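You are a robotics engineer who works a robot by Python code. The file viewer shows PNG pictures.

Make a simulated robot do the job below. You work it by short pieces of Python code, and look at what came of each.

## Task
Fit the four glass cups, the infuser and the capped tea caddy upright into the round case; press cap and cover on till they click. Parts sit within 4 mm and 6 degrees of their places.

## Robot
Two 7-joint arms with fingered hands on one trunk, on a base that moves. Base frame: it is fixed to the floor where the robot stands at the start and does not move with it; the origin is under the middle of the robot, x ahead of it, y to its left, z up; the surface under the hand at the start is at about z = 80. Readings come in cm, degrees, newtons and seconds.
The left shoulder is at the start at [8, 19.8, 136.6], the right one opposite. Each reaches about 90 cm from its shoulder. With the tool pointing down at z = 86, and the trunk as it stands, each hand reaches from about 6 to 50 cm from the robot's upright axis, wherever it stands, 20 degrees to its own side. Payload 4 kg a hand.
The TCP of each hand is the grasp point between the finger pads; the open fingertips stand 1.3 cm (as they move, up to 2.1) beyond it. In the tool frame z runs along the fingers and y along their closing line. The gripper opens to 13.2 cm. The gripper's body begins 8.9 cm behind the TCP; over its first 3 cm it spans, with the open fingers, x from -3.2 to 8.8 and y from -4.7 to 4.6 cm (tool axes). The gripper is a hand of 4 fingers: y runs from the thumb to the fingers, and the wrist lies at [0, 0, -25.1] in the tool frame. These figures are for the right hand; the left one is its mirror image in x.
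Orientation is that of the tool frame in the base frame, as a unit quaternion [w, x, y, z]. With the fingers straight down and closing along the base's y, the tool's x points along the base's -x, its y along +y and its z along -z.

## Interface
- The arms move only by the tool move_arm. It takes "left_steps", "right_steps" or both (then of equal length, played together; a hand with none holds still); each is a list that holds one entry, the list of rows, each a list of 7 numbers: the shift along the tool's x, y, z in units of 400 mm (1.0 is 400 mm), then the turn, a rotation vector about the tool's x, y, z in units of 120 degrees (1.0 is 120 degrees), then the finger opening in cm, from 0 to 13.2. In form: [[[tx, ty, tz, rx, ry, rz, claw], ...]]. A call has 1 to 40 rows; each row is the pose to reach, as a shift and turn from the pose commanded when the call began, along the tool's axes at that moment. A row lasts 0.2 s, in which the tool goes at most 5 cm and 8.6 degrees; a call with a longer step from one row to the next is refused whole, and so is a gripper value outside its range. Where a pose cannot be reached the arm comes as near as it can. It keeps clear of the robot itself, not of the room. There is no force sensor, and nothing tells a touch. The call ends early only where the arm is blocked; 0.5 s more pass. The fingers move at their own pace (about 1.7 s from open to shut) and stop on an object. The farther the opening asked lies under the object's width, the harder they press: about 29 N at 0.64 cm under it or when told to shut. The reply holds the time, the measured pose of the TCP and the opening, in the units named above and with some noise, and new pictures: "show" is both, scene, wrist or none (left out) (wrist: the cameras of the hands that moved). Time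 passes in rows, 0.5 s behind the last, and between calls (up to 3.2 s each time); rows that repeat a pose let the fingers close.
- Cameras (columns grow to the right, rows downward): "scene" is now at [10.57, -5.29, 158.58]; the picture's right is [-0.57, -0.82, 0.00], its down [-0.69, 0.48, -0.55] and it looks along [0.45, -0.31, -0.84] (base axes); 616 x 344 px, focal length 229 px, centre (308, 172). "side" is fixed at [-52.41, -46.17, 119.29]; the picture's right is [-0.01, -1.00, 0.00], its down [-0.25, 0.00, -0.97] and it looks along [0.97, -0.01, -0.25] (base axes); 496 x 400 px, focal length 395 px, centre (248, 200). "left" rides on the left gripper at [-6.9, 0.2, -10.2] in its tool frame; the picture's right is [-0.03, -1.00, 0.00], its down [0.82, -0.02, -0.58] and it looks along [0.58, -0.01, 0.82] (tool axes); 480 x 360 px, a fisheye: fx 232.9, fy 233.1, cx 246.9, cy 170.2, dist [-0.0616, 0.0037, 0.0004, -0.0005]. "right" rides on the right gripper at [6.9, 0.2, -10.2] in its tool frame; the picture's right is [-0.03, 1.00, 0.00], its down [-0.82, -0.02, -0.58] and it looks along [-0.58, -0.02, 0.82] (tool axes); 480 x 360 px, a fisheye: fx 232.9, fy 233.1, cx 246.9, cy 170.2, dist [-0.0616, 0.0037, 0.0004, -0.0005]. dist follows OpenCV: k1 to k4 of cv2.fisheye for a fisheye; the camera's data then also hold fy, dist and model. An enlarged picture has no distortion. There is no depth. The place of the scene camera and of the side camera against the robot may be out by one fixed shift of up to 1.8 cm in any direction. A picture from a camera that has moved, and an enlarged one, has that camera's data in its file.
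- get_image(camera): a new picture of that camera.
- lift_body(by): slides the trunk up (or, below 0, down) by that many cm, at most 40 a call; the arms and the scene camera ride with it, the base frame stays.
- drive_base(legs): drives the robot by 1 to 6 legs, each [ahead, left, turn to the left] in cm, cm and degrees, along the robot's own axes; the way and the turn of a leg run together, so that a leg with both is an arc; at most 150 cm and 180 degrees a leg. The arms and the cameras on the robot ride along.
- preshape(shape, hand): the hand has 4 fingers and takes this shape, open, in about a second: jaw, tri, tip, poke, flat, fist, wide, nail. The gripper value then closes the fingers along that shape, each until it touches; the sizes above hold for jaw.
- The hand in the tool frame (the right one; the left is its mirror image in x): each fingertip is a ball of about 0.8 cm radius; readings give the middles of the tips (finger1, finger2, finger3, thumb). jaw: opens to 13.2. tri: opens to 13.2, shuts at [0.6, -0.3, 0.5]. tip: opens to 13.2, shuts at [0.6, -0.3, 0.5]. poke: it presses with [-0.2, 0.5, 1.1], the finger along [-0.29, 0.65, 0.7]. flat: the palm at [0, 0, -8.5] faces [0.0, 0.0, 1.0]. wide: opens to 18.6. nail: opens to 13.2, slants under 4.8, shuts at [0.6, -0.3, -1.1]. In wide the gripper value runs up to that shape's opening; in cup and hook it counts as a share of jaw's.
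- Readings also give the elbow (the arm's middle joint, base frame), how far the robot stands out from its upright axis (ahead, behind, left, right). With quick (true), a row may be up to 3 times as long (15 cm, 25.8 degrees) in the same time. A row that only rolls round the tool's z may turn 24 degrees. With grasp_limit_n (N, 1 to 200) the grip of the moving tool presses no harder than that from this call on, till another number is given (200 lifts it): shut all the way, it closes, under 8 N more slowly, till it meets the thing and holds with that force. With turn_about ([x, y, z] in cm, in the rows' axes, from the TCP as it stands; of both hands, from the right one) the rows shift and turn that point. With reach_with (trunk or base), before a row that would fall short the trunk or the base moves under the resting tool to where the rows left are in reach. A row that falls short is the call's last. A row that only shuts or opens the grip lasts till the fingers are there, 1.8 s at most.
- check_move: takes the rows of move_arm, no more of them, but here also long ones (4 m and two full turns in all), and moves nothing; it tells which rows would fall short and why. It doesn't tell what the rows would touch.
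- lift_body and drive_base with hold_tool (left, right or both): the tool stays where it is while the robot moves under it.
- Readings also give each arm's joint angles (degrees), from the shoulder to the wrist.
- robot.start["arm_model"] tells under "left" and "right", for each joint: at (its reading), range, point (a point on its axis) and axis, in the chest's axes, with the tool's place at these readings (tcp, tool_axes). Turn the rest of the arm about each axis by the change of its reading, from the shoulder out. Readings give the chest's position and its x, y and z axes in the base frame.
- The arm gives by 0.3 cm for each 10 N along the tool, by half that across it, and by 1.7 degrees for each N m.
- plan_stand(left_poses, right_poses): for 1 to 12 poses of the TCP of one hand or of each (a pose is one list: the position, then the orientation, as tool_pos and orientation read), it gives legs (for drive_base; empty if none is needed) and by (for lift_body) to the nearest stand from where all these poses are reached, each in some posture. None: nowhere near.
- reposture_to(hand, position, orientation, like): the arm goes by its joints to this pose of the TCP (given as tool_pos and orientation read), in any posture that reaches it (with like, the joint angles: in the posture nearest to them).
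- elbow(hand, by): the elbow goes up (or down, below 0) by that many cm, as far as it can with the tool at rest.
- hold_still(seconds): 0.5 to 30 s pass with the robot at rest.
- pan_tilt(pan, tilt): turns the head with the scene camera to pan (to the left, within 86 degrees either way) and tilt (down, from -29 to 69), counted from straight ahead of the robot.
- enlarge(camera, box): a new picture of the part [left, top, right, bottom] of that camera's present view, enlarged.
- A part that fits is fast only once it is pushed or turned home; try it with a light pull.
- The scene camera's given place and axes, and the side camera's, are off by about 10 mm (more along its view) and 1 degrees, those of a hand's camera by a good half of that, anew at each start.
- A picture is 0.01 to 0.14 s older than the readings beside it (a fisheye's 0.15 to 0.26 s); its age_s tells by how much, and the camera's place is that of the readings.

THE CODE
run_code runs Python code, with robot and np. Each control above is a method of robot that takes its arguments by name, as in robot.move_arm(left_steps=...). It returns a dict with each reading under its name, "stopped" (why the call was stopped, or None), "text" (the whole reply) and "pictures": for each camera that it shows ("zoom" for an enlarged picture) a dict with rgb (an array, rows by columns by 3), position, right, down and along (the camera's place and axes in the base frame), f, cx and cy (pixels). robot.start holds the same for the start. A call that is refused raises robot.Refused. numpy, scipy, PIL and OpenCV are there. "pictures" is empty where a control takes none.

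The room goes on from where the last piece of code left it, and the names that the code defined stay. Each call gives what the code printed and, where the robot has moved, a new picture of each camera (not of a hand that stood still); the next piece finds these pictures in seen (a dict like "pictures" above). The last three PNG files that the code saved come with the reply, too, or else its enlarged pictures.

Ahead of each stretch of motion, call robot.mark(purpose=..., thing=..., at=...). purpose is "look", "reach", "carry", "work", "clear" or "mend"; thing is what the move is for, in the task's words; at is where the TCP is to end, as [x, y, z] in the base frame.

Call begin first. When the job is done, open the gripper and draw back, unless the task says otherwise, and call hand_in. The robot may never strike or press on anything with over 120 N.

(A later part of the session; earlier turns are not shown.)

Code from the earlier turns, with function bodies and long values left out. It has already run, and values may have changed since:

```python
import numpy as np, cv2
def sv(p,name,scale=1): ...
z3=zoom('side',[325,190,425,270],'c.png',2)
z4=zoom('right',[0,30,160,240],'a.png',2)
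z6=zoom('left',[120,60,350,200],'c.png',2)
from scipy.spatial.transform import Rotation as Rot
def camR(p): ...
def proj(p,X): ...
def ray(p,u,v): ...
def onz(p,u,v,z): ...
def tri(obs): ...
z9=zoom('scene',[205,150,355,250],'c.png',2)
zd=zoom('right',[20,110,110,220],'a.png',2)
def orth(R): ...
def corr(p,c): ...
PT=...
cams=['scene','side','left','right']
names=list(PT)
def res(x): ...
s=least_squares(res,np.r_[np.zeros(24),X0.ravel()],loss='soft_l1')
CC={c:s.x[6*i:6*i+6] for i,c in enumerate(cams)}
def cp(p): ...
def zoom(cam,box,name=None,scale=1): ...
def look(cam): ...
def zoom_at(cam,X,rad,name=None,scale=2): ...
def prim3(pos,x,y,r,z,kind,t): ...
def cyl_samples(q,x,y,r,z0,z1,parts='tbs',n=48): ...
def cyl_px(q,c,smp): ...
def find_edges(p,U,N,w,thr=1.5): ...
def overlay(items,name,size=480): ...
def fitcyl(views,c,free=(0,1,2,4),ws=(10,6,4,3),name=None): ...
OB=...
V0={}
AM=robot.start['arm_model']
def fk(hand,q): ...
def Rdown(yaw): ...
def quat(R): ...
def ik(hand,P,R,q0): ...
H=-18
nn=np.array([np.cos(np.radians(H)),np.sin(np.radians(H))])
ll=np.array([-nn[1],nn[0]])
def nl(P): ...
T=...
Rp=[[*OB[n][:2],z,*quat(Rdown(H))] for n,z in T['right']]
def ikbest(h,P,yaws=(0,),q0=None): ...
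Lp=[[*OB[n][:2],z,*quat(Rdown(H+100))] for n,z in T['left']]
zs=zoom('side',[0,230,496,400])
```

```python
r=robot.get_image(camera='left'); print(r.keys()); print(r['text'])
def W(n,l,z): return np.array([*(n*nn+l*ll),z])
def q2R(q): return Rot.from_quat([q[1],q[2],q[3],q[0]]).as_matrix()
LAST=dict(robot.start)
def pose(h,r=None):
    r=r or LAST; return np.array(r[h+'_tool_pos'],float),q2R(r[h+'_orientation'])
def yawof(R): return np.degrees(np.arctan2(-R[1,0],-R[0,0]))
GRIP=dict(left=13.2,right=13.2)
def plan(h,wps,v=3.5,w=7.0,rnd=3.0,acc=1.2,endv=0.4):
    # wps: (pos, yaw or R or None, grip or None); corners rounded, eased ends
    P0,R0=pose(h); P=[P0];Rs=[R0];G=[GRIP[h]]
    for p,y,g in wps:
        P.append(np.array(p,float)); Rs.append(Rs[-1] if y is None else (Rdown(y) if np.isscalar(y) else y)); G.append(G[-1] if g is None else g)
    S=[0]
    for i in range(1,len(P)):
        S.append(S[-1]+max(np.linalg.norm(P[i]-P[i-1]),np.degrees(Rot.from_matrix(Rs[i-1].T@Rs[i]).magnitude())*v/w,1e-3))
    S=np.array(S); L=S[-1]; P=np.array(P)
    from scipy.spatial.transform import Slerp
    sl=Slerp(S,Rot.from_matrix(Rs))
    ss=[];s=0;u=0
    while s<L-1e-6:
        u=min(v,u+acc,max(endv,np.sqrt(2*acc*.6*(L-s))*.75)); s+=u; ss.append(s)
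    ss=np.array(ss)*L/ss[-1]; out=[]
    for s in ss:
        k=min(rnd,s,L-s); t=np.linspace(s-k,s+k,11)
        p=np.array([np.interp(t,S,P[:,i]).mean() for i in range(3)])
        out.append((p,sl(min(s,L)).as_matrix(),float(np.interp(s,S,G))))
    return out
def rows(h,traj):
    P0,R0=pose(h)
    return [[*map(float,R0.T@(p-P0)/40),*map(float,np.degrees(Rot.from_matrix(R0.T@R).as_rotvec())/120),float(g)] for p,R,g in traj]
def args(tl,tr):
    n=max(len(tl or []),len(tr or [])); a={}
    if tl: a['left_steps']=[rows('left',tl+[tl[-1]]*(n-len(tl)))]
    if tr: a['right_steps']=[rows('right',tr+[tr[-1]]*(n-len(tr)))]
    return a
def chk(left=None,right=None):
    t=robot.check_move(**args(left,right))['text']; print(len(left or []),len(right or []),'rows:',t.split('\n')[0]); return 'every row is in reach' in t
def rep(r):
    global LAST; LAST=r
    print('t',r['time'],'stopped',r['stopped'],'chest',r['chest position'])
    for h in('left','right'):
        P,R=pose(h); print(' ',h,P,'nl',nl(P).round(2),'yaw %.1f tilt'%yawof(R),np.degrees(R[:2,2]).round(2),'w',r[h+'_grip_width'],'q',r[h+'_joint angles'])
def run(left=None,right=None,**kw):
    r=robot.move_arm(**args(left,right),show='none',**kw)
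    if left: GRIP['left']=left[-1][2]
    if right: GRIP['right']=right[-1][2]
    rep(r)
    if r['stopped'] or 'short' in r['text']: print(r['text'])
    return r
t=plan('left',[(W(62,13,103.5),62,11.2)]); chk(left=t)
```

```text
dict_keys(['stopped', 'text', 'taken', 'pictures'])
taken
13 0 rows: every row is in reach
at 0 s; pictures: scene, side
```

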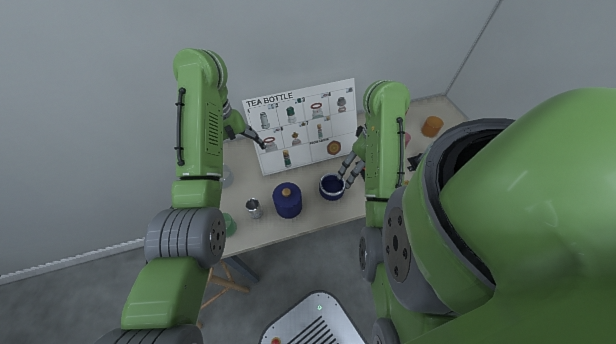

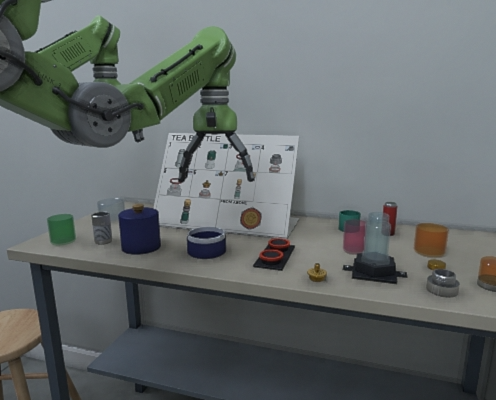

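```python
ps=[look('left') for i in range(5)]
print(np.array([p['position'] for p in ps])); print(np.array([p['along'] for p in ps]))
F0={h:zoom(h,[70,100,440,340]) for h in('left','right')}
robot.mark(purpose='reach',thing='clear glass cup',at=[float(v) for v in W(62,13,103.5)])
t=plan('left',[(W(62,13,103.5),72,11.2)])
r=run(left=t); print(r['text'])
```

```text
[[ 63.13 -10.76 117.61]
 [ 63.13 -10.76 117.61]
 [ 63.13 -10.76 117.61]
 [ 63.13 -10.76 117.61]
 [ 63.13 -10.76 117.61]]
[[-0.5772 -0.0155 -0.8164]
 [-0.5772 -0.0155 -0.8164]
 [-0.5772 -0.0155 -0.8164]
 [-0.5772 -0.0155 -0.8164]
 [-0.5772 -0.0155 -0.8164]]
t 3.8 stopped None chest [0.18, -0.18, 136.8]
  left [ 62.62  -6.8  103.77] nl [61.66 12.88] yaw 72.0 tilt [-0.03 -0.16] w 11.14 q [-25.7, 59.0, -1.7, 52.4, 125.5, 141.2, -47.0]
  right [ 34.07 -40.41 101.4 ] nl [ 44.89 -27.9 ] yaw 0.0 tilt [-0.11  0.11] w 13.19 q [38.6, -39.0, 88.1, 68.9, 106.1, 163.6, -22.5]
time: 3.8
left_tool_pos: [62.62, -6.8, 103.77]
left_orientation: [-0.001, -0.588, 0.809, -0.001]
left_grip_width: 11.14
left_shape: jaw
left_fingertips: [[-1.8, 6.38, 0.57], [1.8, 6.44, 0.52], [1.81, -6.44, 0.39], [-1.81, -6.48, 0.53]]
left_joint angles: [-25.7, 59.0, -1.7, 52.4, 125.5, 141.2, -47.0]
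left_elbow: [35.57, 6.52, 122.3]
right_tool_pos: [34.07, -40.41, 101.4]
right_orientation: [-0.001, 0.0, 1.0, 0.001]
right_grip_width: 13.19
right_shape: jaw
right_fingertips: [[1.75, 7.39, 0.52], [-1.8, 7.41, 0.56], [-1.9, -7.38, 0.5], [1.82, -7.42, 0.48]]
right_joint angles: [38.6, -39.0, 88.1, 68.9, 106.1, 163.6, -22.5]
right_elbow: [11.55, -22.63, 115.26]
left joints allow a turn about the tool's z of: [130.0, -220.0]
trunk travel left (down, up): [-77.5, 6.5]
robot x, y, heading: [-0.37, 0.17, 0.2]
stands out: [70.8, 27.5, 28.7, 48.8]
chest position: [0.18, -0.18, 136.8]
chest axes: [[1.0, 0.0, -0.0023], [0.0, 1.0, 0.0012], [0.0023, -0.0012, 1.0]]
head pan, tilt: [-35.0, 56.8]
at 4 s; pictures: scene, left, side, 119_zoom.png, 121_zoom.png
```

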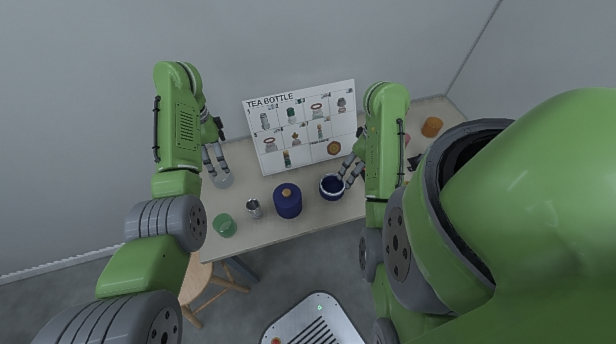

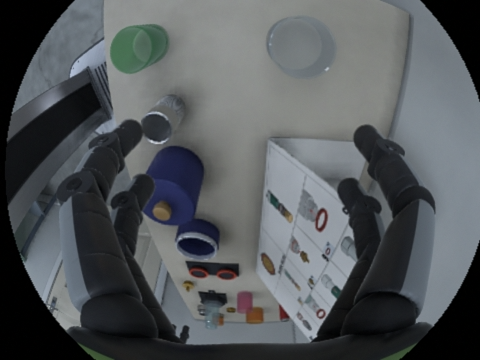

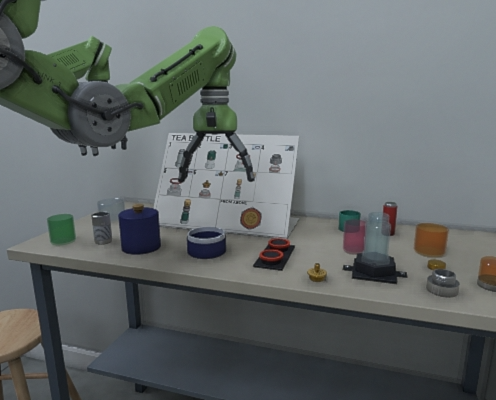

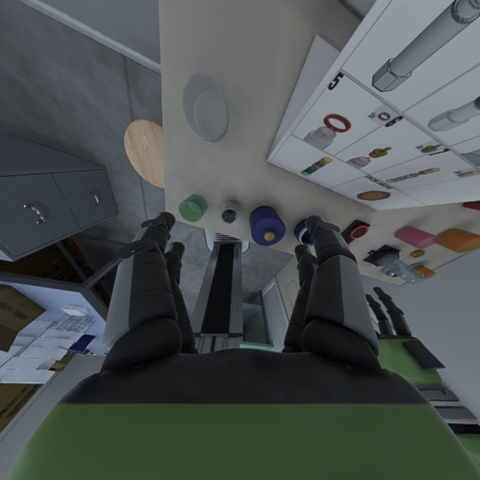

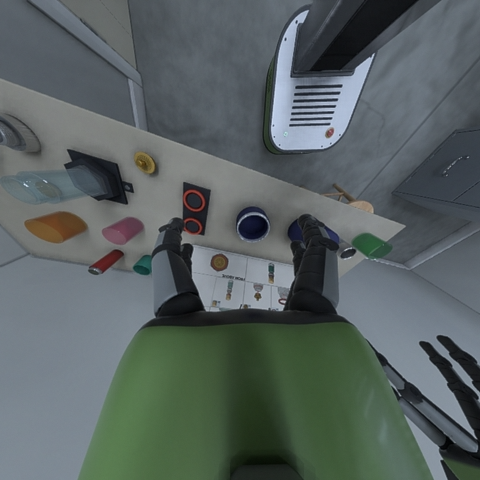

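```python
DB=[]   # (picture, object, stamp)
for n in V0:
    for p,parts in V0[n]:
        if p is not z9 and p['f']>400: DB.append((p,n,0))
STAMP=[0]
def grab(cam,names,k=1.35):
    out=[]
    for n in names:
        c=OB[n]
        try: p=zoom_at(cam,[c[0],c[1],(c[3]+c[4])/2],np.hypot(c[2],(c[4]-c[3])/2)*k)
        except Exception as e: print(n,e); continue
        DB.append((p,n,STAMP[0])); out.append((p,[(cyl_px(cp(p),c,cyl_samples(cp(p),*c))[0],(255,255,0))]))
    return out
STAMP[0]=1
its=grab('left',['clear','green','inf','cover','case'])+grab('scene',['clear','green'])
zl1=zoom('left',[245,135,345,300])
overlay(its,'a.png',420)
tgt=W(15.5,-30,0)
print(tgt)
```

```text
[  5.47086617 -33.3214589    0.        ]
at 4 s; pictures: a.png
```

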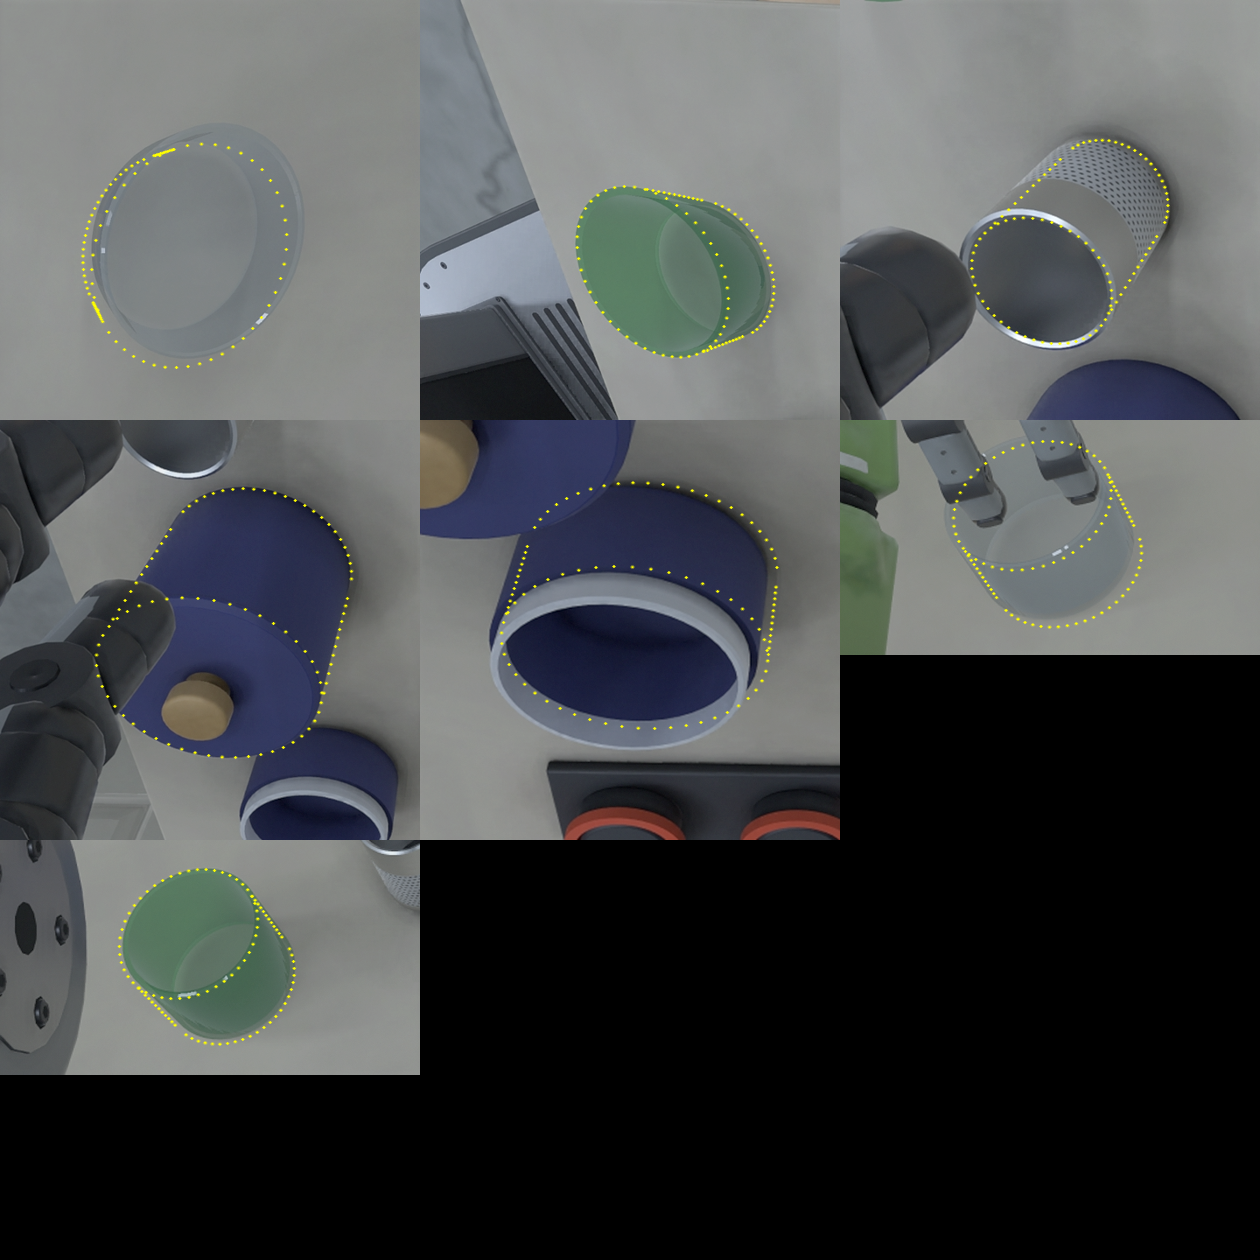

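```python
robot.mark(purpose='reach',thing='clear glass cup',at=[62.6,-6.8,103.8])
r=robot.drive_base(legs=[[10.6,-32.2,-18]],hold_tool='left'); rep(r); print(r['text'])
```

```text
t 11.1 stopped None chest [5.45, -33.4, 136.84]
  left [ 62.59  -6.82 103.77] nl [61.63 12.86] yaw 71.8 tilt [ 0.07 -0.09] w 11.14 q [31.7, -4.3, 75.7, 46.0, 109.1, 160.6, -102.6]
  right [ 25.1  -82.37 101.44] nl [ 49.33 -70.58] yaw -18.4 tilt [-0.11  0.02] w 13.19 q [38.5, -38.6, 88.0, 68.6, 106.1, 163.6, -22.4]
time: 11.1
left_tool_pos: [62.59, -6.82, 103.77]
left_orientation: [0.0, -0.586, 0.81, -0.001]
left_grip_width: 11.14
left_shape: jaw
left_fingertips: [[-1.8, 6.38, 0.57], [1.8, 6.44, 0.52], [1.81, -6.44, 0.39], [-1.81, -6.48, 0.53]]
left_joint angles: [31.7, -4.3, 75.7, 46.0, 109.1, 160.6, -102.6]
left_elbow: [34.42, -13.52, 118.24]
right_tool_pos: [25.1, -82.37, 101.44]
right_orientation: [-0.001, 0.16, 0.987, 0.0]
right_grip_width: 13.19
right_shape: jaw
right_fingertips: [[1.75, 7.39, 0.52], [-1.8, 7.41, 0.56], [-1.9, -7.38, 0.5], [1.82, -7.42, 0.48]]
right_joint angles: [38.5, -38.6, 88.0, 68.6, 106.1, 163.6, -22.4]
right_elbow: [9.19, -58.4, 115.71]
trunk travel left (down, up): [-77.8, 6.2]
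robot x, y, heading: [4.92, -33.26, -18.3]
stands out: [54.0, 27.5, 52.7, 48.7]
chest position: [5.45, -33.4, 136.84]
chest axes: [[0.9497, -0.3131, -0.0015], [0.3131, 0.9497, -0.0004], [0.0015, -0.0001, 1.0]]
head pan, tilt: [-35.0, 56.8]
at 11 s; pictures: scene, right, side
```

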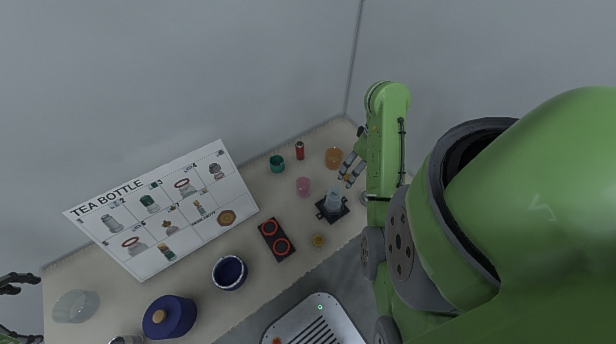

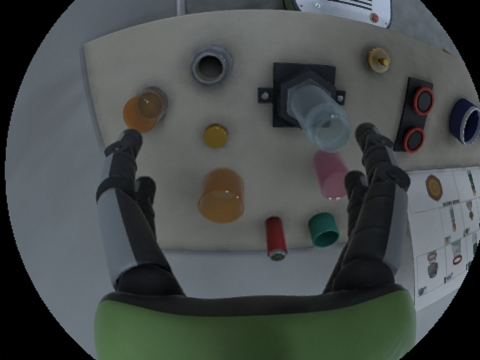

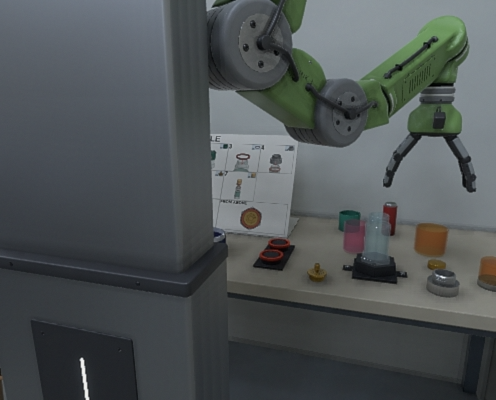

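```python
OB['clear']=np.array([70.6,-3.9,4.1,80,85.9]); OB['inf'][2]=2.3
OB['teal']=np.array([58.25,-77.3,2.75,80,85.1])
STAMP[0]=2
its=grab('scene',['clear','cover','case','pink','orange','caddy','teal'])+grab('right',['pink','orange','caddy','cap','teal','case'])+grab('left',['clear','case'])
DB.append((zoom_at('side',[58.25,-77.3,82.5],5),'teal',0))
PAR={}
def setp(k,v,s=None): PAR[k]=float(v); PRI[k]=(float(v),s if s else 5.)
PRI={}
for c in cams:
    for i in range(6): PAR[(c,i)]=CC[c][i]; PRI[(c,i)]=(0,dict(scene=[.7,.7,1.2,.7,.7,.7],side=[1,1,1.5,.7,.7,.7]).get(c,[.35,.35,.6,.4,.4,.4])[i])
setp('zt',80,1)
for n,c in OB.items():
    setp(n+'.x',c[0]);setp(n+'.y',c[1]);setp(n+'.r',c[2]);setp(n+'.h',c[4]-c[3])
setp('case.rl',4.65);setp('case.ri',4.33);setp('case.ht',4.9);setp('inf.ri',2.08);setp('teal.ri',2.5);setp('cover.kr',1.35);setp('cover.kh',11.1);setp('caddy.rn',1.6);setp('caddy.hn',9.3)
PAR['case.x']=42.3; PAR['case.r']=5.0
FEAT={n:[(n+'.r',None,n+'.h','tbs')] for n in OB}
FEAT['case']=[('case.r',None,'case.h','s'),('case.rl','case.h','case.ht','f'),('case.ri','case.h','case.ht','n'),('case.ri','case.h','case.h','f'),('case.r',None,'case.h','b')]
FEAT['inf']=[('inf.r',None,'inf.h','sf'),('inf.ri','inf.h','inf.h','n')]
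FEAT['teal']=[('teal.r',None,'teal.h','sfb'),('teal.ri','teal.h','teal.h','t')]
FEAT['caddy']=[('caddy.r',None,'caddy.h','sb'),('caddy.rn','caddy.h','caddy.hn','f')]
FEAT['cover']=[('cover.r',None,'cover.h','sb'),('cover.kr','cover.kh','cover.kh','f')]
for n in ('clear','green','pink','orange','cap'): FEAT[n]=[(n+'.r',None,n+'.h','fbs')]
def camq(p,st,P=None):
    P=P or PAR; c=p['cam']
    return corr(p,np.array([P[(c,i)]+P.get((c,st,i),0) for i in range(6)]))
def fcyl(n,f,P):
    zb=P.get(n+'.z',P['zt'])
    return (P[n+'.x'],P[n+'.y'],P[f[0]],zb+(P[f[1]] if f[1] else 0),zb+P[f[2]])
PTS=[(p,'pt_'+n,0,np.array([u/2,v/2])) for n in PT if n not in('pink','green','case','orange','inf','caddy','knob') for p,u,v in PT[n]]
for n,P in zip(names,s.x[24:].reshape(-1,3)) if len(s.x)>24 else []:
    for i in range(3): setp('pt_'+n+'.'+'xyz'[i],P[i])
def BA(ws=(8,5,4,3,3),db=None,free=None,pts=True,verbose=True):
    db=DB if db is None else db
    for p,n,st in db:
        for i in range(6):
            k=(p['cam'],st,i)
            if k not in PAR: PAR[k]=0.; PRI[k]=(0,(.07 if i<3 else .12) if p['cam']!='side' else 1e-3)
    for w in ws:
        blocks=[]
        for p,n,st in db:
            q=camq(p,st); ck=[(p['cam'],i) for i in range(6)]+[(p['cam'],st,i) for i in range(6)]
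            for f in FEAT[n]:
                c=fcyl(n,f,PAR); smp=cyl_samples(q,*c,f[3],n=40)
                if not smp: continue
                U,N=cyl_px(q,c,smp); E,ok=find_edges(p,U,N,w)
                if ok.sum()<3: continue
                d=np.linalg.norm(np.array([c[0],c[1],c[4]])-q['position']); sg=np.hypot(1.2,p['f']/d*.04)*2.5
                keys=ck+list({n+'.x',n+'.y',n+'.z' if n+'.z' in PAR else 'zt',*[k for k in f[:3] if k]})
                def fn(P,p=p,st=st,n=n,f=f,smp=smp,E=E,ok=ok):
                    U,N=cyl_px(camq(p,st,P),fcyl(n,f,P),smp); return ((U-E)*N).sum(1)[ok]
                blocks.append((fn,keys,sg,max(1.2,w/3)))
        if pts:
          for p,n,st,uv in PTS:
            keys=[(p['cam'],i) for i in range(6)]+[(p['cam'],st,i) for i in range(6)]+[n+'.'+a for a in 'xyz']
            blocks.append((lambda P,p=p,n=n,st=st,uv=uv: proj(camq(p,st,P),[P[n+'.'+a] for a in 'xyz'])[0]-uv,keys,.8,2))
        K=[k for k in PAR if free is None or free(k)]; ix={k:i for i,k in enumerate(K)}
        Js=[]
        for fn,keys,sg,sc in blocks:
            keys=[k for k in keys if k in ix]; r0=fn(PAR); J=np.zeros((len(r0),len(keys))); cache={}
            for j,k in enumerate(keys):
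                if isinstance(k,tuple) and k[-1] in cache: J[:,j]=cache[k[-1]]; continue
                v=PAR[k]; PAR[k]=v+1e-3; J[:,j]=(fn(PAR)-r0)/1e-3; PAR[k]=v
                if isinstance(k,tuple): cache[k[-1]]=J[:,j]
            Js.append((r0,J,[ix[k] for k in keys],sg,sc))
        dx=np.zeros(len(K)); pw=np.array([1/PRI[k][1]**2 for k in K]); pe=np.array([PAR[k]-PRI[k][0] for k in K])
        for it in range(8):
            A=np.diag(pw); b=-pw*pe; allr=[]
            for r0,J,I,sg,sc in Js:
                if not I: continue
                rr=r0+J@dx[I]; wt=1/(1+(rr/sc)**2)/sg**2; allr.append(rr)
                A[np.ix_(I,I)]+=J.T@(J*wt[:,None]); b[I]-=J.T@(r0*wt)
            dx=np.linalg.solve(A,b)
        for k in K: PAR[k]+=dx[ix[k]]
    SD=dict(zip(K,np.sqrt(np.diag(np.linalg.inv(A)))))
    for c in cams: CC[c]=np.array([PAR[(c,i)] for i in range(6)])
    for n in OB:
        zb=PAR.get(n+'.z',PAR['zt']); OB[n]=np.array([PAR[n+'.x'],PAR[n+'.y'],PAR[n+'.r'],zb,zb+PAR[n+'.h']])
    if verbose:
        print('med res',np.median(np.abs(np.concatenate(allr))).round(2))
        for c in cams:
            if (c,0) in SD: print(c,CC[c].round(2),np.round([SD[(c,i)] for i in range(6)],2))
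        last=None
        for k in sorted(k for k in K if isinstance(k,str) and not k.startswith('pt_')):
            g=k.split('.')[0]
            print(('\n' if g!=last else '')+'%s=%.2f(%.2f)'%(k,PAR[k],SD[k]),end=' '); last=g
        print()
    return SD
def show(db,name,size=420):
    its=[]
    for p,n,st in db:
        q=camq(p,st); pts=[]
        for f in FEAT[n]:
            c=fcyl(n,f,PAR); smp=cyl_samples(q,*c,f[3],n=40)
            if smp: pts.append((cyl_px(q,c,smp)[0],(255,255,0)))
        its.append((p,pts))
    overlay(its,name,size)
for n in PT:
    X=tri([(cp(p),u/2,v/2) for p,u,v in PT[n]])[0]
    for i in range(3): setp('pt_'+n+'.'+'xyz'[i],X[i])
import time; t0=time.time()
SD=BA(ws=(16,12,8,6,4,3,3)); print(time.time()-t0)
show(DB[-16:-7],'a.png'); show(DB[-7:],'b.png')
```

```text
med res 0.49
scene [-0.41 -0.3   0.13  0.43 -0.77 -0.03] [0.14 0.24 0.27 0.13 0.11 0.13]
side [ 0.54  0.81  1.95 -0.35 -0.1   0.42] [0.23 0.31 0.21 0.08 0.11 0.04]
left [-0.   -0.11  0.48 -0.25 -0.02 -0.07] [0.1  0.19 0.24 0.11 0.13 0.13]
right [-0.37 -0.16 -1.36  0.06  0.72  0.35] [0.14 0.2  0.26 0.14 0.11 0.12]

caddy.h=8.48(5.00) caddy.hn=9.05(0.04) caddy.r=1.83(0.02) caddy.rn=1.33(0.03) caddy.x=53.73(0.18) caddy.y=-86.65(0.17) 
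cap.h=1.19(0.05) cap.r=1.87(0.01) cap.x=31.27(0.18) cap.y=-89.70(0.17) 
case.h=3.90(0.04) case.ht=4.98(0.03) case.r=4.91(0.02) case.ri=4.30(0.02) case.rl=4.58(0.02) case.x=42.27(0.11) case.y=-36.88(0.10) 
clear.h=5.78(0.05) clear.r=4.15(0.02) clear.x=70.57(0.11) clear.y=-4.01(0.10) 
cover.h=9.14(5.00) cover.kh=11.23(0.05) cover.kr=1.37(0.03) cover.r=4.99(0.02) cover.x=45.80(0.09) cover.y=-19.50(0.09) 
green.h=6.70(0.05) green.r=3.23(0.01) green.x=50.64(0.10) green.y=2.92(0.09) 
inf.h=7.62(0.04) inf.r=2.32(0.01) inf.ri=2.06(0.02) inf.x=50.08(0.09) inf.y=-8.18(0.09) 
orange.h=6.17(0.05) orange.r=3.69(0.02) orange.x=40.77(0.19) orange.y=-92.45(0.18) 
pink.h=7.23(0.04) pink.r=2.74(0.02) pink.x=42.11(0.16) pink.y=-73.92(0.15) 
teal.h=4.94(0.03) teal.r=2.99(0.01) teal.ri=2.66(0.02) teal.x=58.08(0.17) teal.y=-76.78(0.16) 
zt=80.04(0.29) 
9.767678260803223
at 11 s; pictures: a.png, b.png
```

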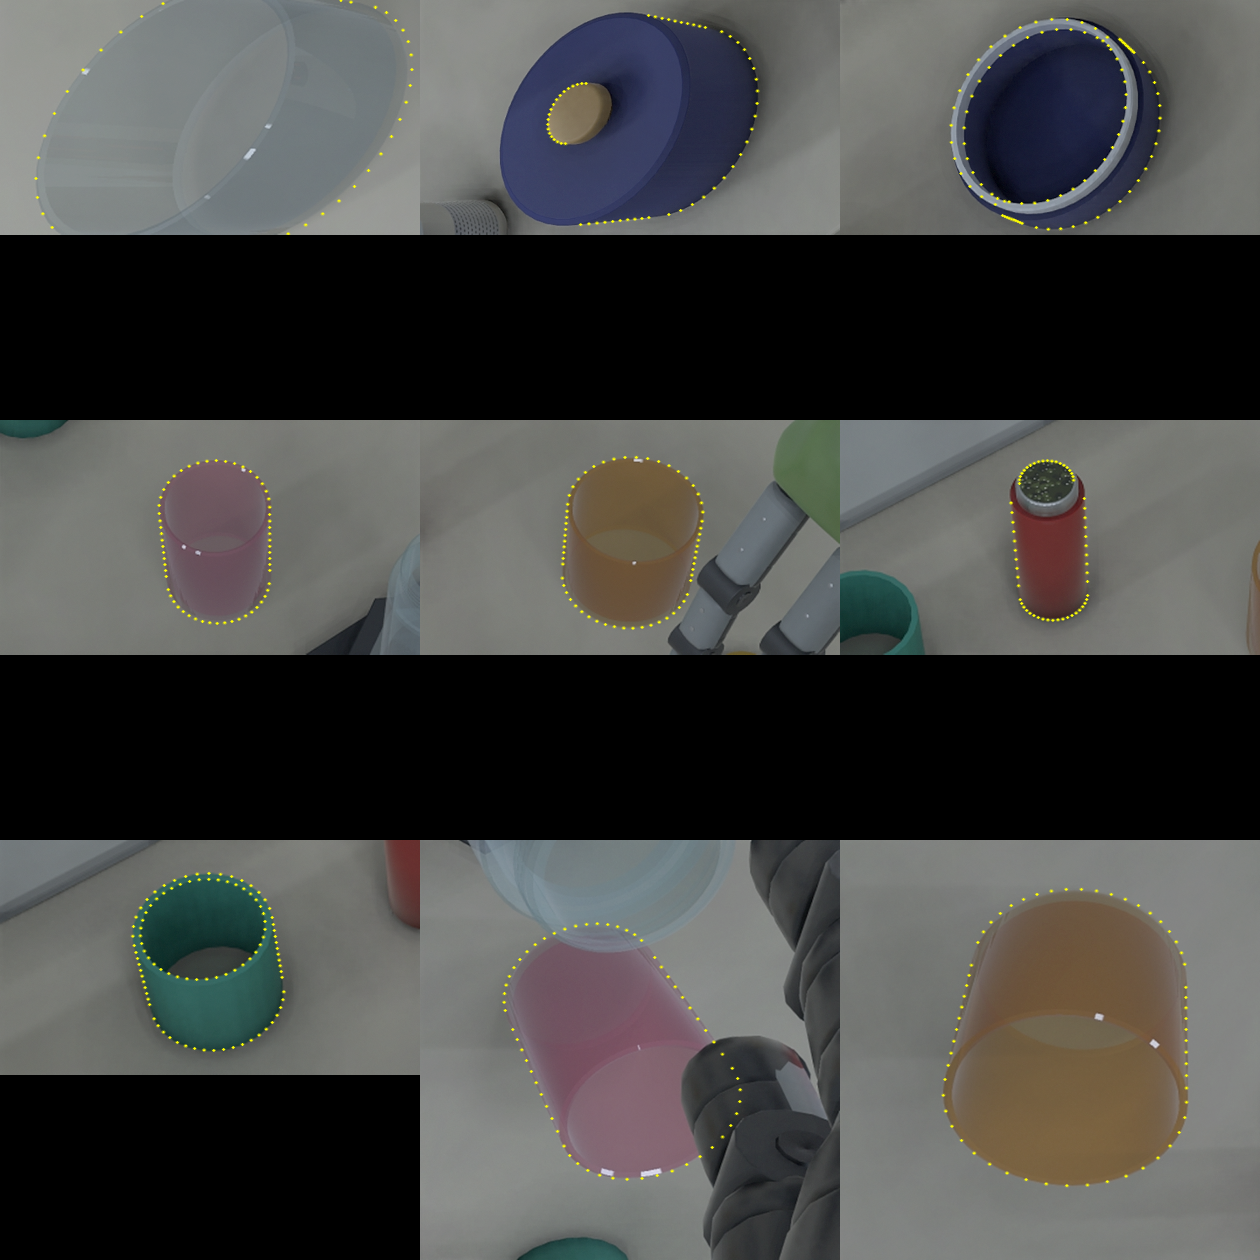

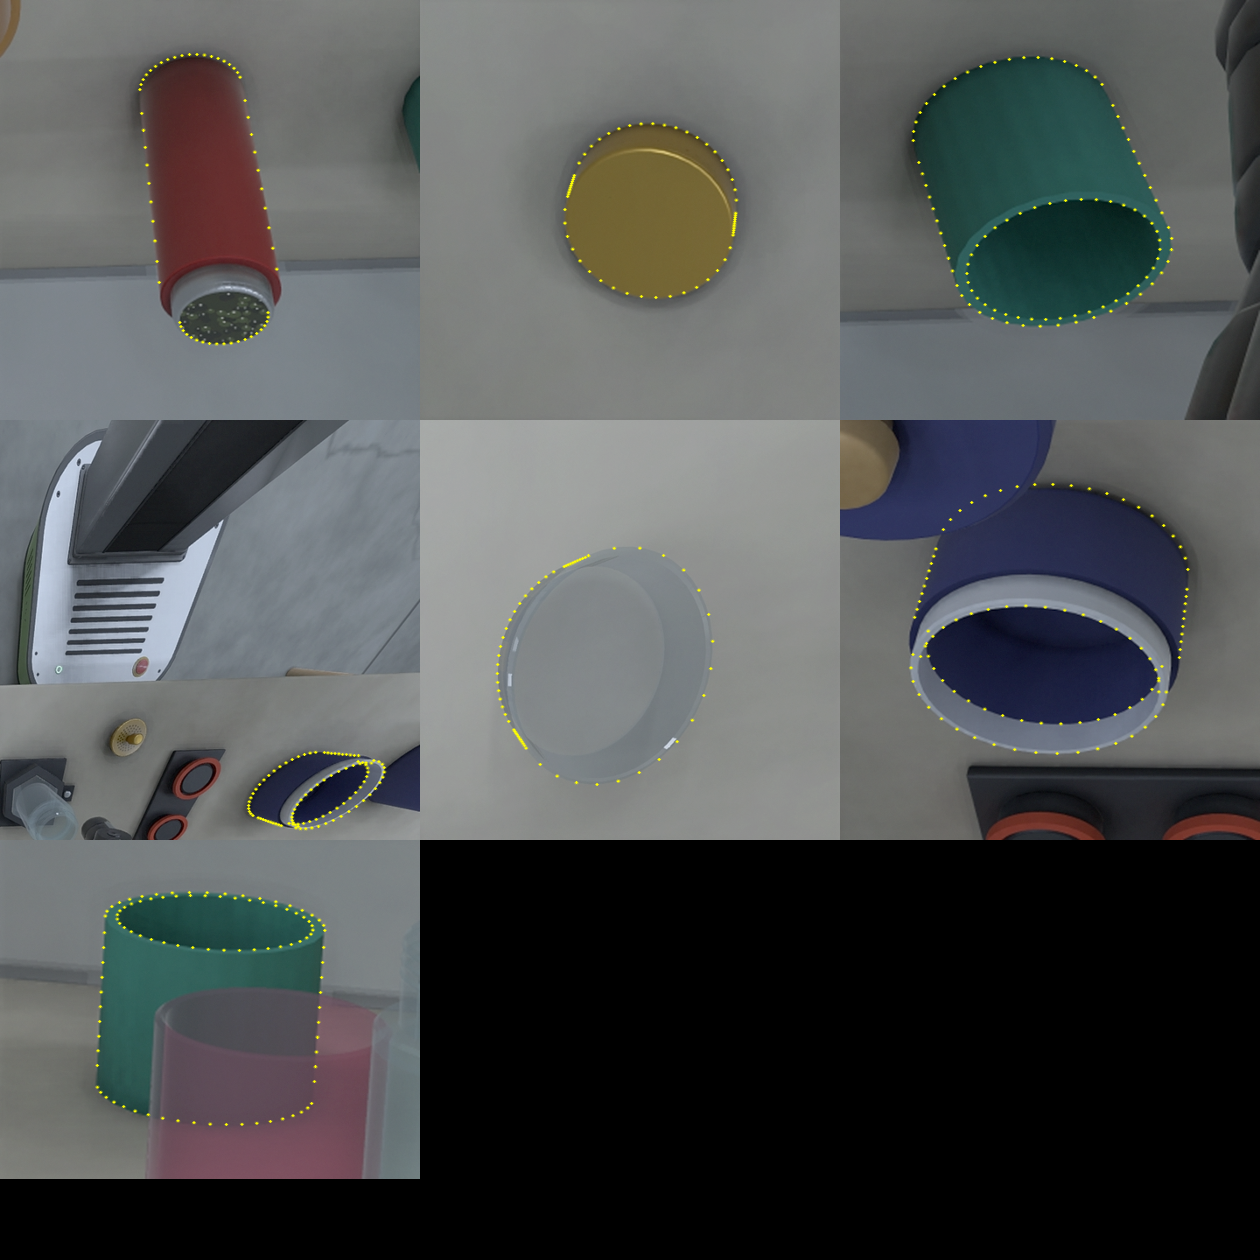

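```python
def tips(h,r=None):
    r=r or LAST; P,R=pose(h,r); return P+np.array(r[h+'_fingertips'])@R.T
def sph(q,C,r,n=36):
    d=C-q['position']; D=np.linalg.norm(d); d/=D; a=np.cross(d,q['right']); a/=np.linalg.norm(a); b=np.cross(d,a); t=np.linspace(0,2*np.pi,n,endpoint=False)
    return proj(q,C-d*r*r/D+r*np.sqrt(1-r*r/D/D)*(np.outer(np.cos(t),a)+np.outer(np.sin(t),b)))
FZ={}
for h,nm in (('left','a.png'),('right','b.png')):
    its=[]
    for i,C in enumerate(tips(h)):
        p=zoom_at(h,C,1.8); FZ[h,i]=(p,C.copy()); its.append((p,[(sph(camq(p,2),C,.8),(255,255,0))]))
    C=tips(h).mean(0)
    for cam in (['scene'] if h=='left' else ['scene','side']):
        try:
            p=zoom_at(cam,C,9); FZ[h,cam]=(p,tips(h)); its.append((p,[(sph(camq(p,2),C,.8,20),(255,255,0)) for C in tips(h)]))
        except Exception as e: print(e)
    overlay(its,nm,480)
```

```text
at 11 s; pictures: a.png, b.png
```

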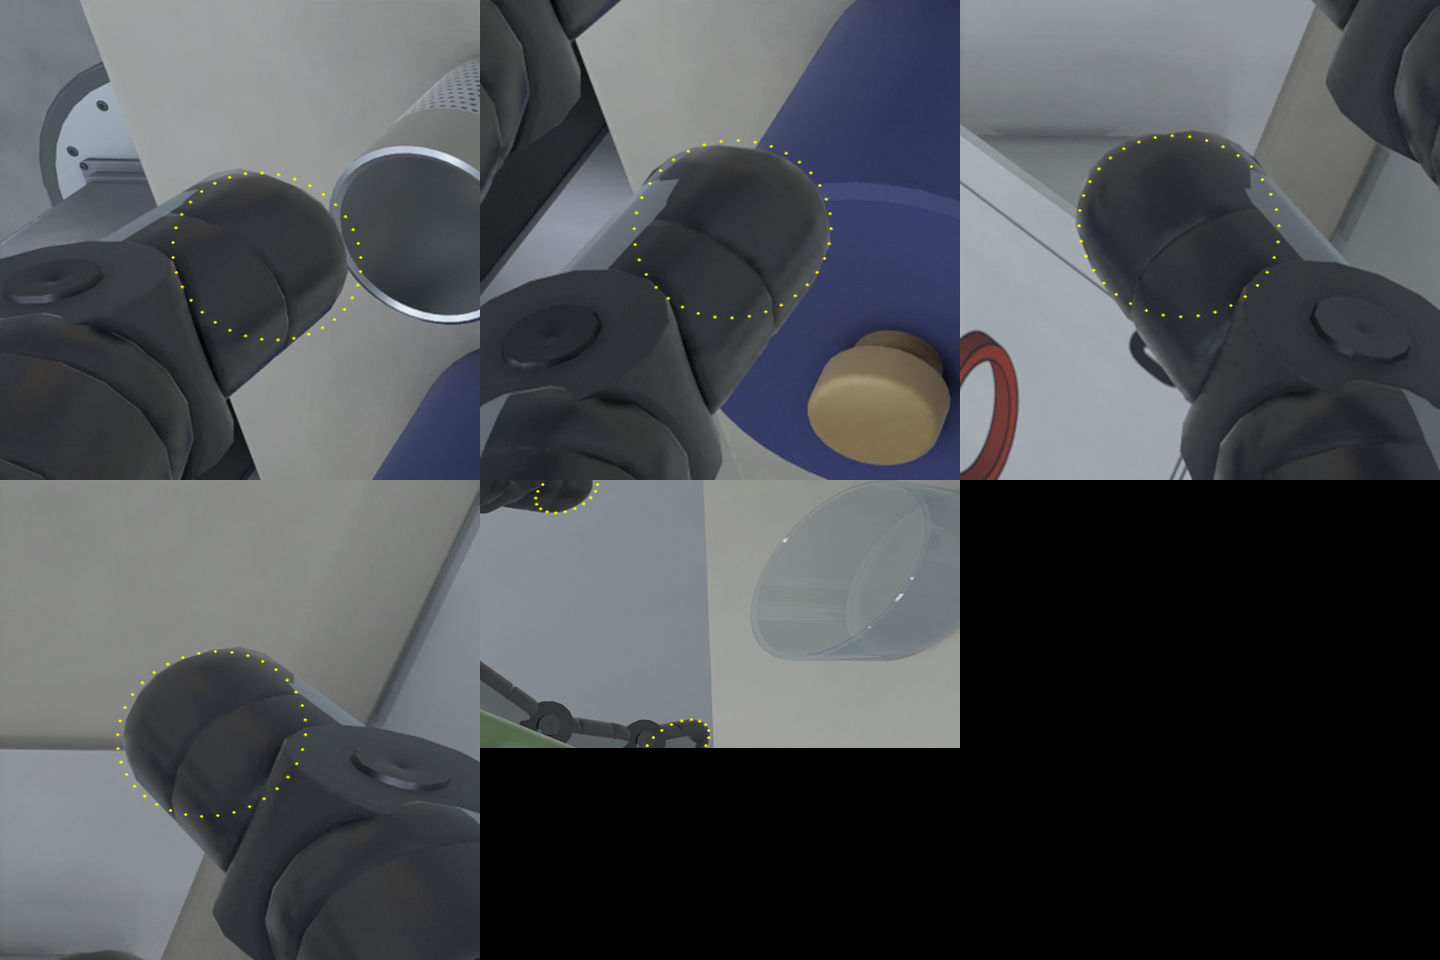

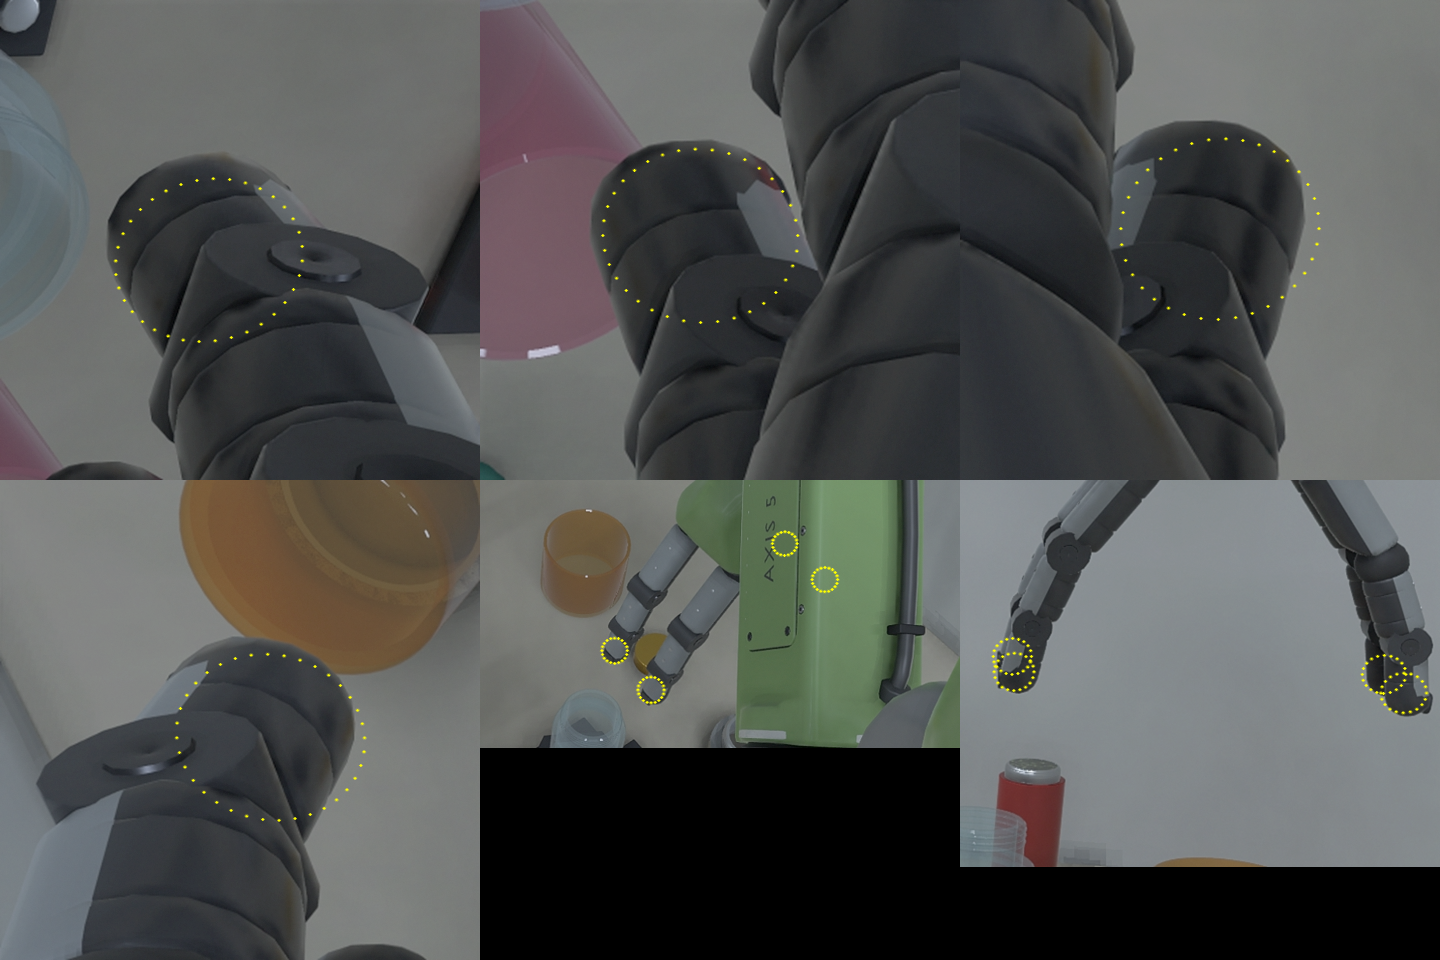

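```python
def sph_px(q,C,r,ang):
    d=C-q['position']; D=np.linalg.norm(d); d=d/D; a=q['right']-d*np.dot(q['right'],d); a/=np.linalg.norm(a); b=np.cross(d,a)
    f=lambda t,rr: proj(q,C-d*r*r/D+rr*np.sqrt(1-r*r/D/D)*(np.outer(np.cos(t),a)+np.outer(np.sin(t),b)))
    t=np.radians(ang); U=f(t,r); T=f(t+.01,r)-U; T/=np.linalg.norm(T,axis=1)[:,None]
    return U,np.c_[T[:,1],-T[:,0]]
SPH=[]
for h,yy in (('left',6.40),('right',7.4)):
    P,R=pose(h)
    for i,tp in enumerate(LAST[h+'_fingertips']):
        C=P+R@np.array([np.sign(tp[0])*1.8,np.sign(tp[1])*yy,.5]); p=FZ[h,i][0]
        leftside=np.dot(C-p['position'],p['R0'][:,0])<0
        SPH.append((p,2,C,np.linspace(-110,20,14) if leftside else np.linspace(-200,-70,14)))
P,R=pose('right')
for sy in (1,-1): SPH.append((FZ['right','side'][0],2,P+R@np.array([1.8,sy*7.4,.5]),np.linspace(40,140,8)))
def extra_blocks(w):
    out=[]
    for p,st,C,ang in SPH:
        k=p['f']/np.linalg.norm(C-p['position'])   # px per cm
        U,N=sph_px(camq(p,st),C,.79,ang); E,ok=find_edges(p,U,N,max(4,w*k/35))
        keys=[(p['cam'],i) for i in range(6)]
        def fn(P,p=p,C=C,ang=ang,E=E,ok=ok):
            U,N=sph_px(camq(p,-1,P),C,.79,ang); return ((U-E)*N).sum(1)[ok]
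        out.append((fn,keys,k*.12,k*.05))
    return out
def BA(ws=(8,5,4,3,3),db=None,free=None,pts=True,verbose=True,only=None):
    db=DB if db is None else db
    for p,n,st in db:
        for i in range(6):
            k=(p['cam'],st,i)
            if k not in PAR: PAR[k]=0.; PRI[k]=(0,(.07 if i<3 else .12) if p['cam']!='side' else 1e-3)
    for w in ws:
        blocks=[]
        for p,n,st in db:
            q=camq(p,st); ck=[(p['cam'],i) for i in range(6)]+[(p['cam'],st,i) for i in range(6)]
            for f in p.get('feat',FEAT[n]):
                c=fcyl(n,f,PAR); smp=cyl_samples(q,*c,f[3],n=40)
                if not smp: continue
                d=np.linalg.norm(np.array([c[0],c[1],c[4]])-q['position']); kk=max(1,p['f']/d/40)
                U,N=cyl_px(q,c,smp); E,ok=find_edges(p,U,N,w*kk)
                if 'mask' in p: ok&=p['mask'](U)
                if ok.sum()<3: continue
                sg=np.hypot(1.2,p['f']/d*.04)*2.5
                keys=ck+list({n+'.x',n+'.y',n+'.z' if n+'.z' in PAR else 'zt',*[k for k in f[:3] if k]})
                def fn(P,p=p,st=st,n=n,f=f,smp=smp,E=E,ok=ok):
                    U,N=cyl_px(camq(p,st,P),fcyl(n,f,P),smp); return ((U-E)*N).sum(1)[ok]
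                blocks.append((fn,keys,sg,max(1.2,w/3)*kk))
        if pts:
          blocks+=extra_blocks(w)
          for p,n,st,uv in PTS:
            keys=[(p['cam'],i) for i in range(6)]+[(p['cam'],st,i) for i in range(6)]+[n+'.'+a for a in 'xyz']
            blocks.append((lambda P,p=p,n=n,st=st,uv=uv: proj(camq(p,st,P),[P[n+'.'+a] for a in 'xyz'])[0]-uv,keys,.8,2))
        K=[k for k in PAR if free is None or free(k)]; ix={k:i for i,k in enumerate(K)}
        Js=[]
        for fn,keys,sg,sc in blocks:
            keys=[k for k in keys if k in ix]; r0=fn(PAR); J=np.zeros((len(r0),len(keys))); cache={}
            for j,k in enumerate(keys):
                if isinstance(k,tuple) and k[-1] in cache: J[:,j]=cache[k[-1]]; continue
                v=PAR[k]; PAR[k]=v+1e-3; J[:,j]=(fn(PAR)-r0)/1e-3; PAR[k]=v
                if isinstance(k,tuple): cache[k[-1]]=J[:,j]
            Js.append((r0,J,[ix[k] for k in keys],sg,sc))
        dx=np.zeros(len(K)); pw=np.array([1/PRI[k][1]**2 for k in K]); pe=np.array([PAR[k]-PRI[k][0] for k in K])
        for it in range(8):
            A=np.diag(pw); b=-pw*pe; allr=[]
            for r0,J,I,sg,sc in Js:
                if not I: continue
                rr=r0+J@dx[I]; wt=1/(1+(rr/sc)**2)/sg**2; allr.append(rr)
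                A[np.ix_(I,I)]+=J.T@(J*wt[:,None]); b[I]-=J.T@(r0*wt)
            dx=np.linalg.solve(A,b)
        for k in K: PAR[k]+=dx[ix[k]]
    SD=dict(zip(K,np.sqrt(np.diag(np.linalg.inv(A)))))
    for c in cams: CC[c]=np.array([PAR[(c,i)] for i in range(6)])
    for n in OB:
        zb=PAR.get(n+'.z',PAR['zt']); OB[n]=np.array([PAR[n+'.x'],PAR[n+'.y'],PAR[FEAT[n][0][0]],zb,zb+PAR[FEAT[n][0][2]]])
    if verbose:
        print('med res',np.median(np.abs(np.concatenate(allr))).round(2))
        for c in cams:
            if (c,0) in SD: print(c,CC[c].round(2),np.round([SD[(c,i)] for i in range(6)],2))
        last=None
        for k in sorted(k for k in K if isinstance(k,str) and not k.startswith('pt_')):
            g=k.split('.')[0]
            if only and g not in only and g!='zt': continue
            print(('\n' if g!=last else '')+'%s=%.2f(%.2f)'%(k,PAR[k],SD[k]),end=' '); last=g
        print()
    return SD
for c in ('left','right'): PRI[(c,2)]=(0,1.)
SD=BA(ws=(8,6,5,4,3,3))
for k in sorted({k[:2] for k in PAR if isinstance(k,tuple) and len(k)==3}): print(k,np.round([PAR[k+(i,)] for i in range(6)],2))
overlay([(p,[(sph_px(camq(p,-1),C,.79,ang)[0],(255,255,0))]) for p,st,C,ang in SPH[:9]],'a.png',380)
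```

```text
med res 0.48
scene [-0.53 -0.26  0.25  0.46 -0.7  -0.04] [0.12 0.18 0.09 0.13 0.1  0.1 ]
side [ 0.41  0.54  2.17 -0.46 -0.06  0.41] [0.16 0.12 0.09 0.08 0.08 0.03]
left [ 0.01 -0.12  0.62 -0.31 -0.03 -0.05] [0.04 0.03 0.05 0.1  0.11 0.1 ]
right [-0.27 -0.   -1.39  0.19  0.7   0.34] [0.04 0.04 0.05 0.13 0.11 0.09]

caddy.h=8.48(5.00) caddy.hn=9.03(0.04) caddy.r=1.82(0.02) caddy.rn=1.33(0.03) caddy.x=53.68(0.10) caddy.y=-86.52(0.06) 
cap.h=1.21(0.04) cap.r=1.87(0.01) cap.x=31.32(0.08) cap.y=-89.58(0.06) 
case.h=3.90(0.04) case.ht=4.97(0.03) case.r=4.89(0.01) case.ri=4.29(0.02) case.rl=4.56(0.02) case.x=42.27(0.06) case.y=-36.85(0.04) 
clear.h=5.73(0.05) clear.r=4.14(0.02) clear.x=70.49(0.07) clear.y=-4.10(0.06) 
cover.h=9.14(5.00) cover.kh=11.19(0.05) cover.kr=1.36(0.03) cover.r=4.98(0.01) cover.x=45.80(0.05) cover.y=-19.52(0.05) 
green.h=6.57(0.07) green.r=3.23(0.01) green.x=50.62(0.06) green.y=2.83(0.06) 
inf.h=7.59(0.04) inf.r=2.31(0.01) inf.ri=2.07(0.02) inf.x=50.08(0.06) inf.y=-8.23(0.05) 
orange.h=6.19(0.04) orange.r=3.67(0.01) orange.x=40.75(0.10) orange.y=-92.30(0.07) 
pink.h=7.24(0.04) pink.r=2.74(0.01) pink.x=42.10(0.08) pink.y=-73.81(0.05) 
teal.h=4.92(0.03) teal.r=2.98(0.01) teal.ri=2.66(0.02) teal.x=58.03(0.10) teal.y=-76.68(0.05) 
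zt=80.13(0.05) 
('left', 0) [-0.   -0.02 -0.02  0.02  0.02  0.03]
('left', 1) [-0.02 -0.   -0.13 -0.04 -0.03 -0.07]
('left', 2) [ 0.    0.03  0.04 -0.02 -0.02  0.03]
('right', 0) [-0.03 -0.02  0.04  0.04  0.01  0.05]
('right', 2) [-0.   -0.03 -0.01  0.01  0.03 -0.03]
('scene', 0) [ 0.03 -0.01  0.04  0.05  0.02 -0.01]
('scene', 1) [ 0.02  0.    0.   -0.01  0.07 -0.04]
('scene', 2) [-0.05  0.01 -0.04 -0.03 -0.11  0.05]
('side', 0) [ 0.  0.  0. -0.  0.  0.]
at 11 s; pictures: a.png
```

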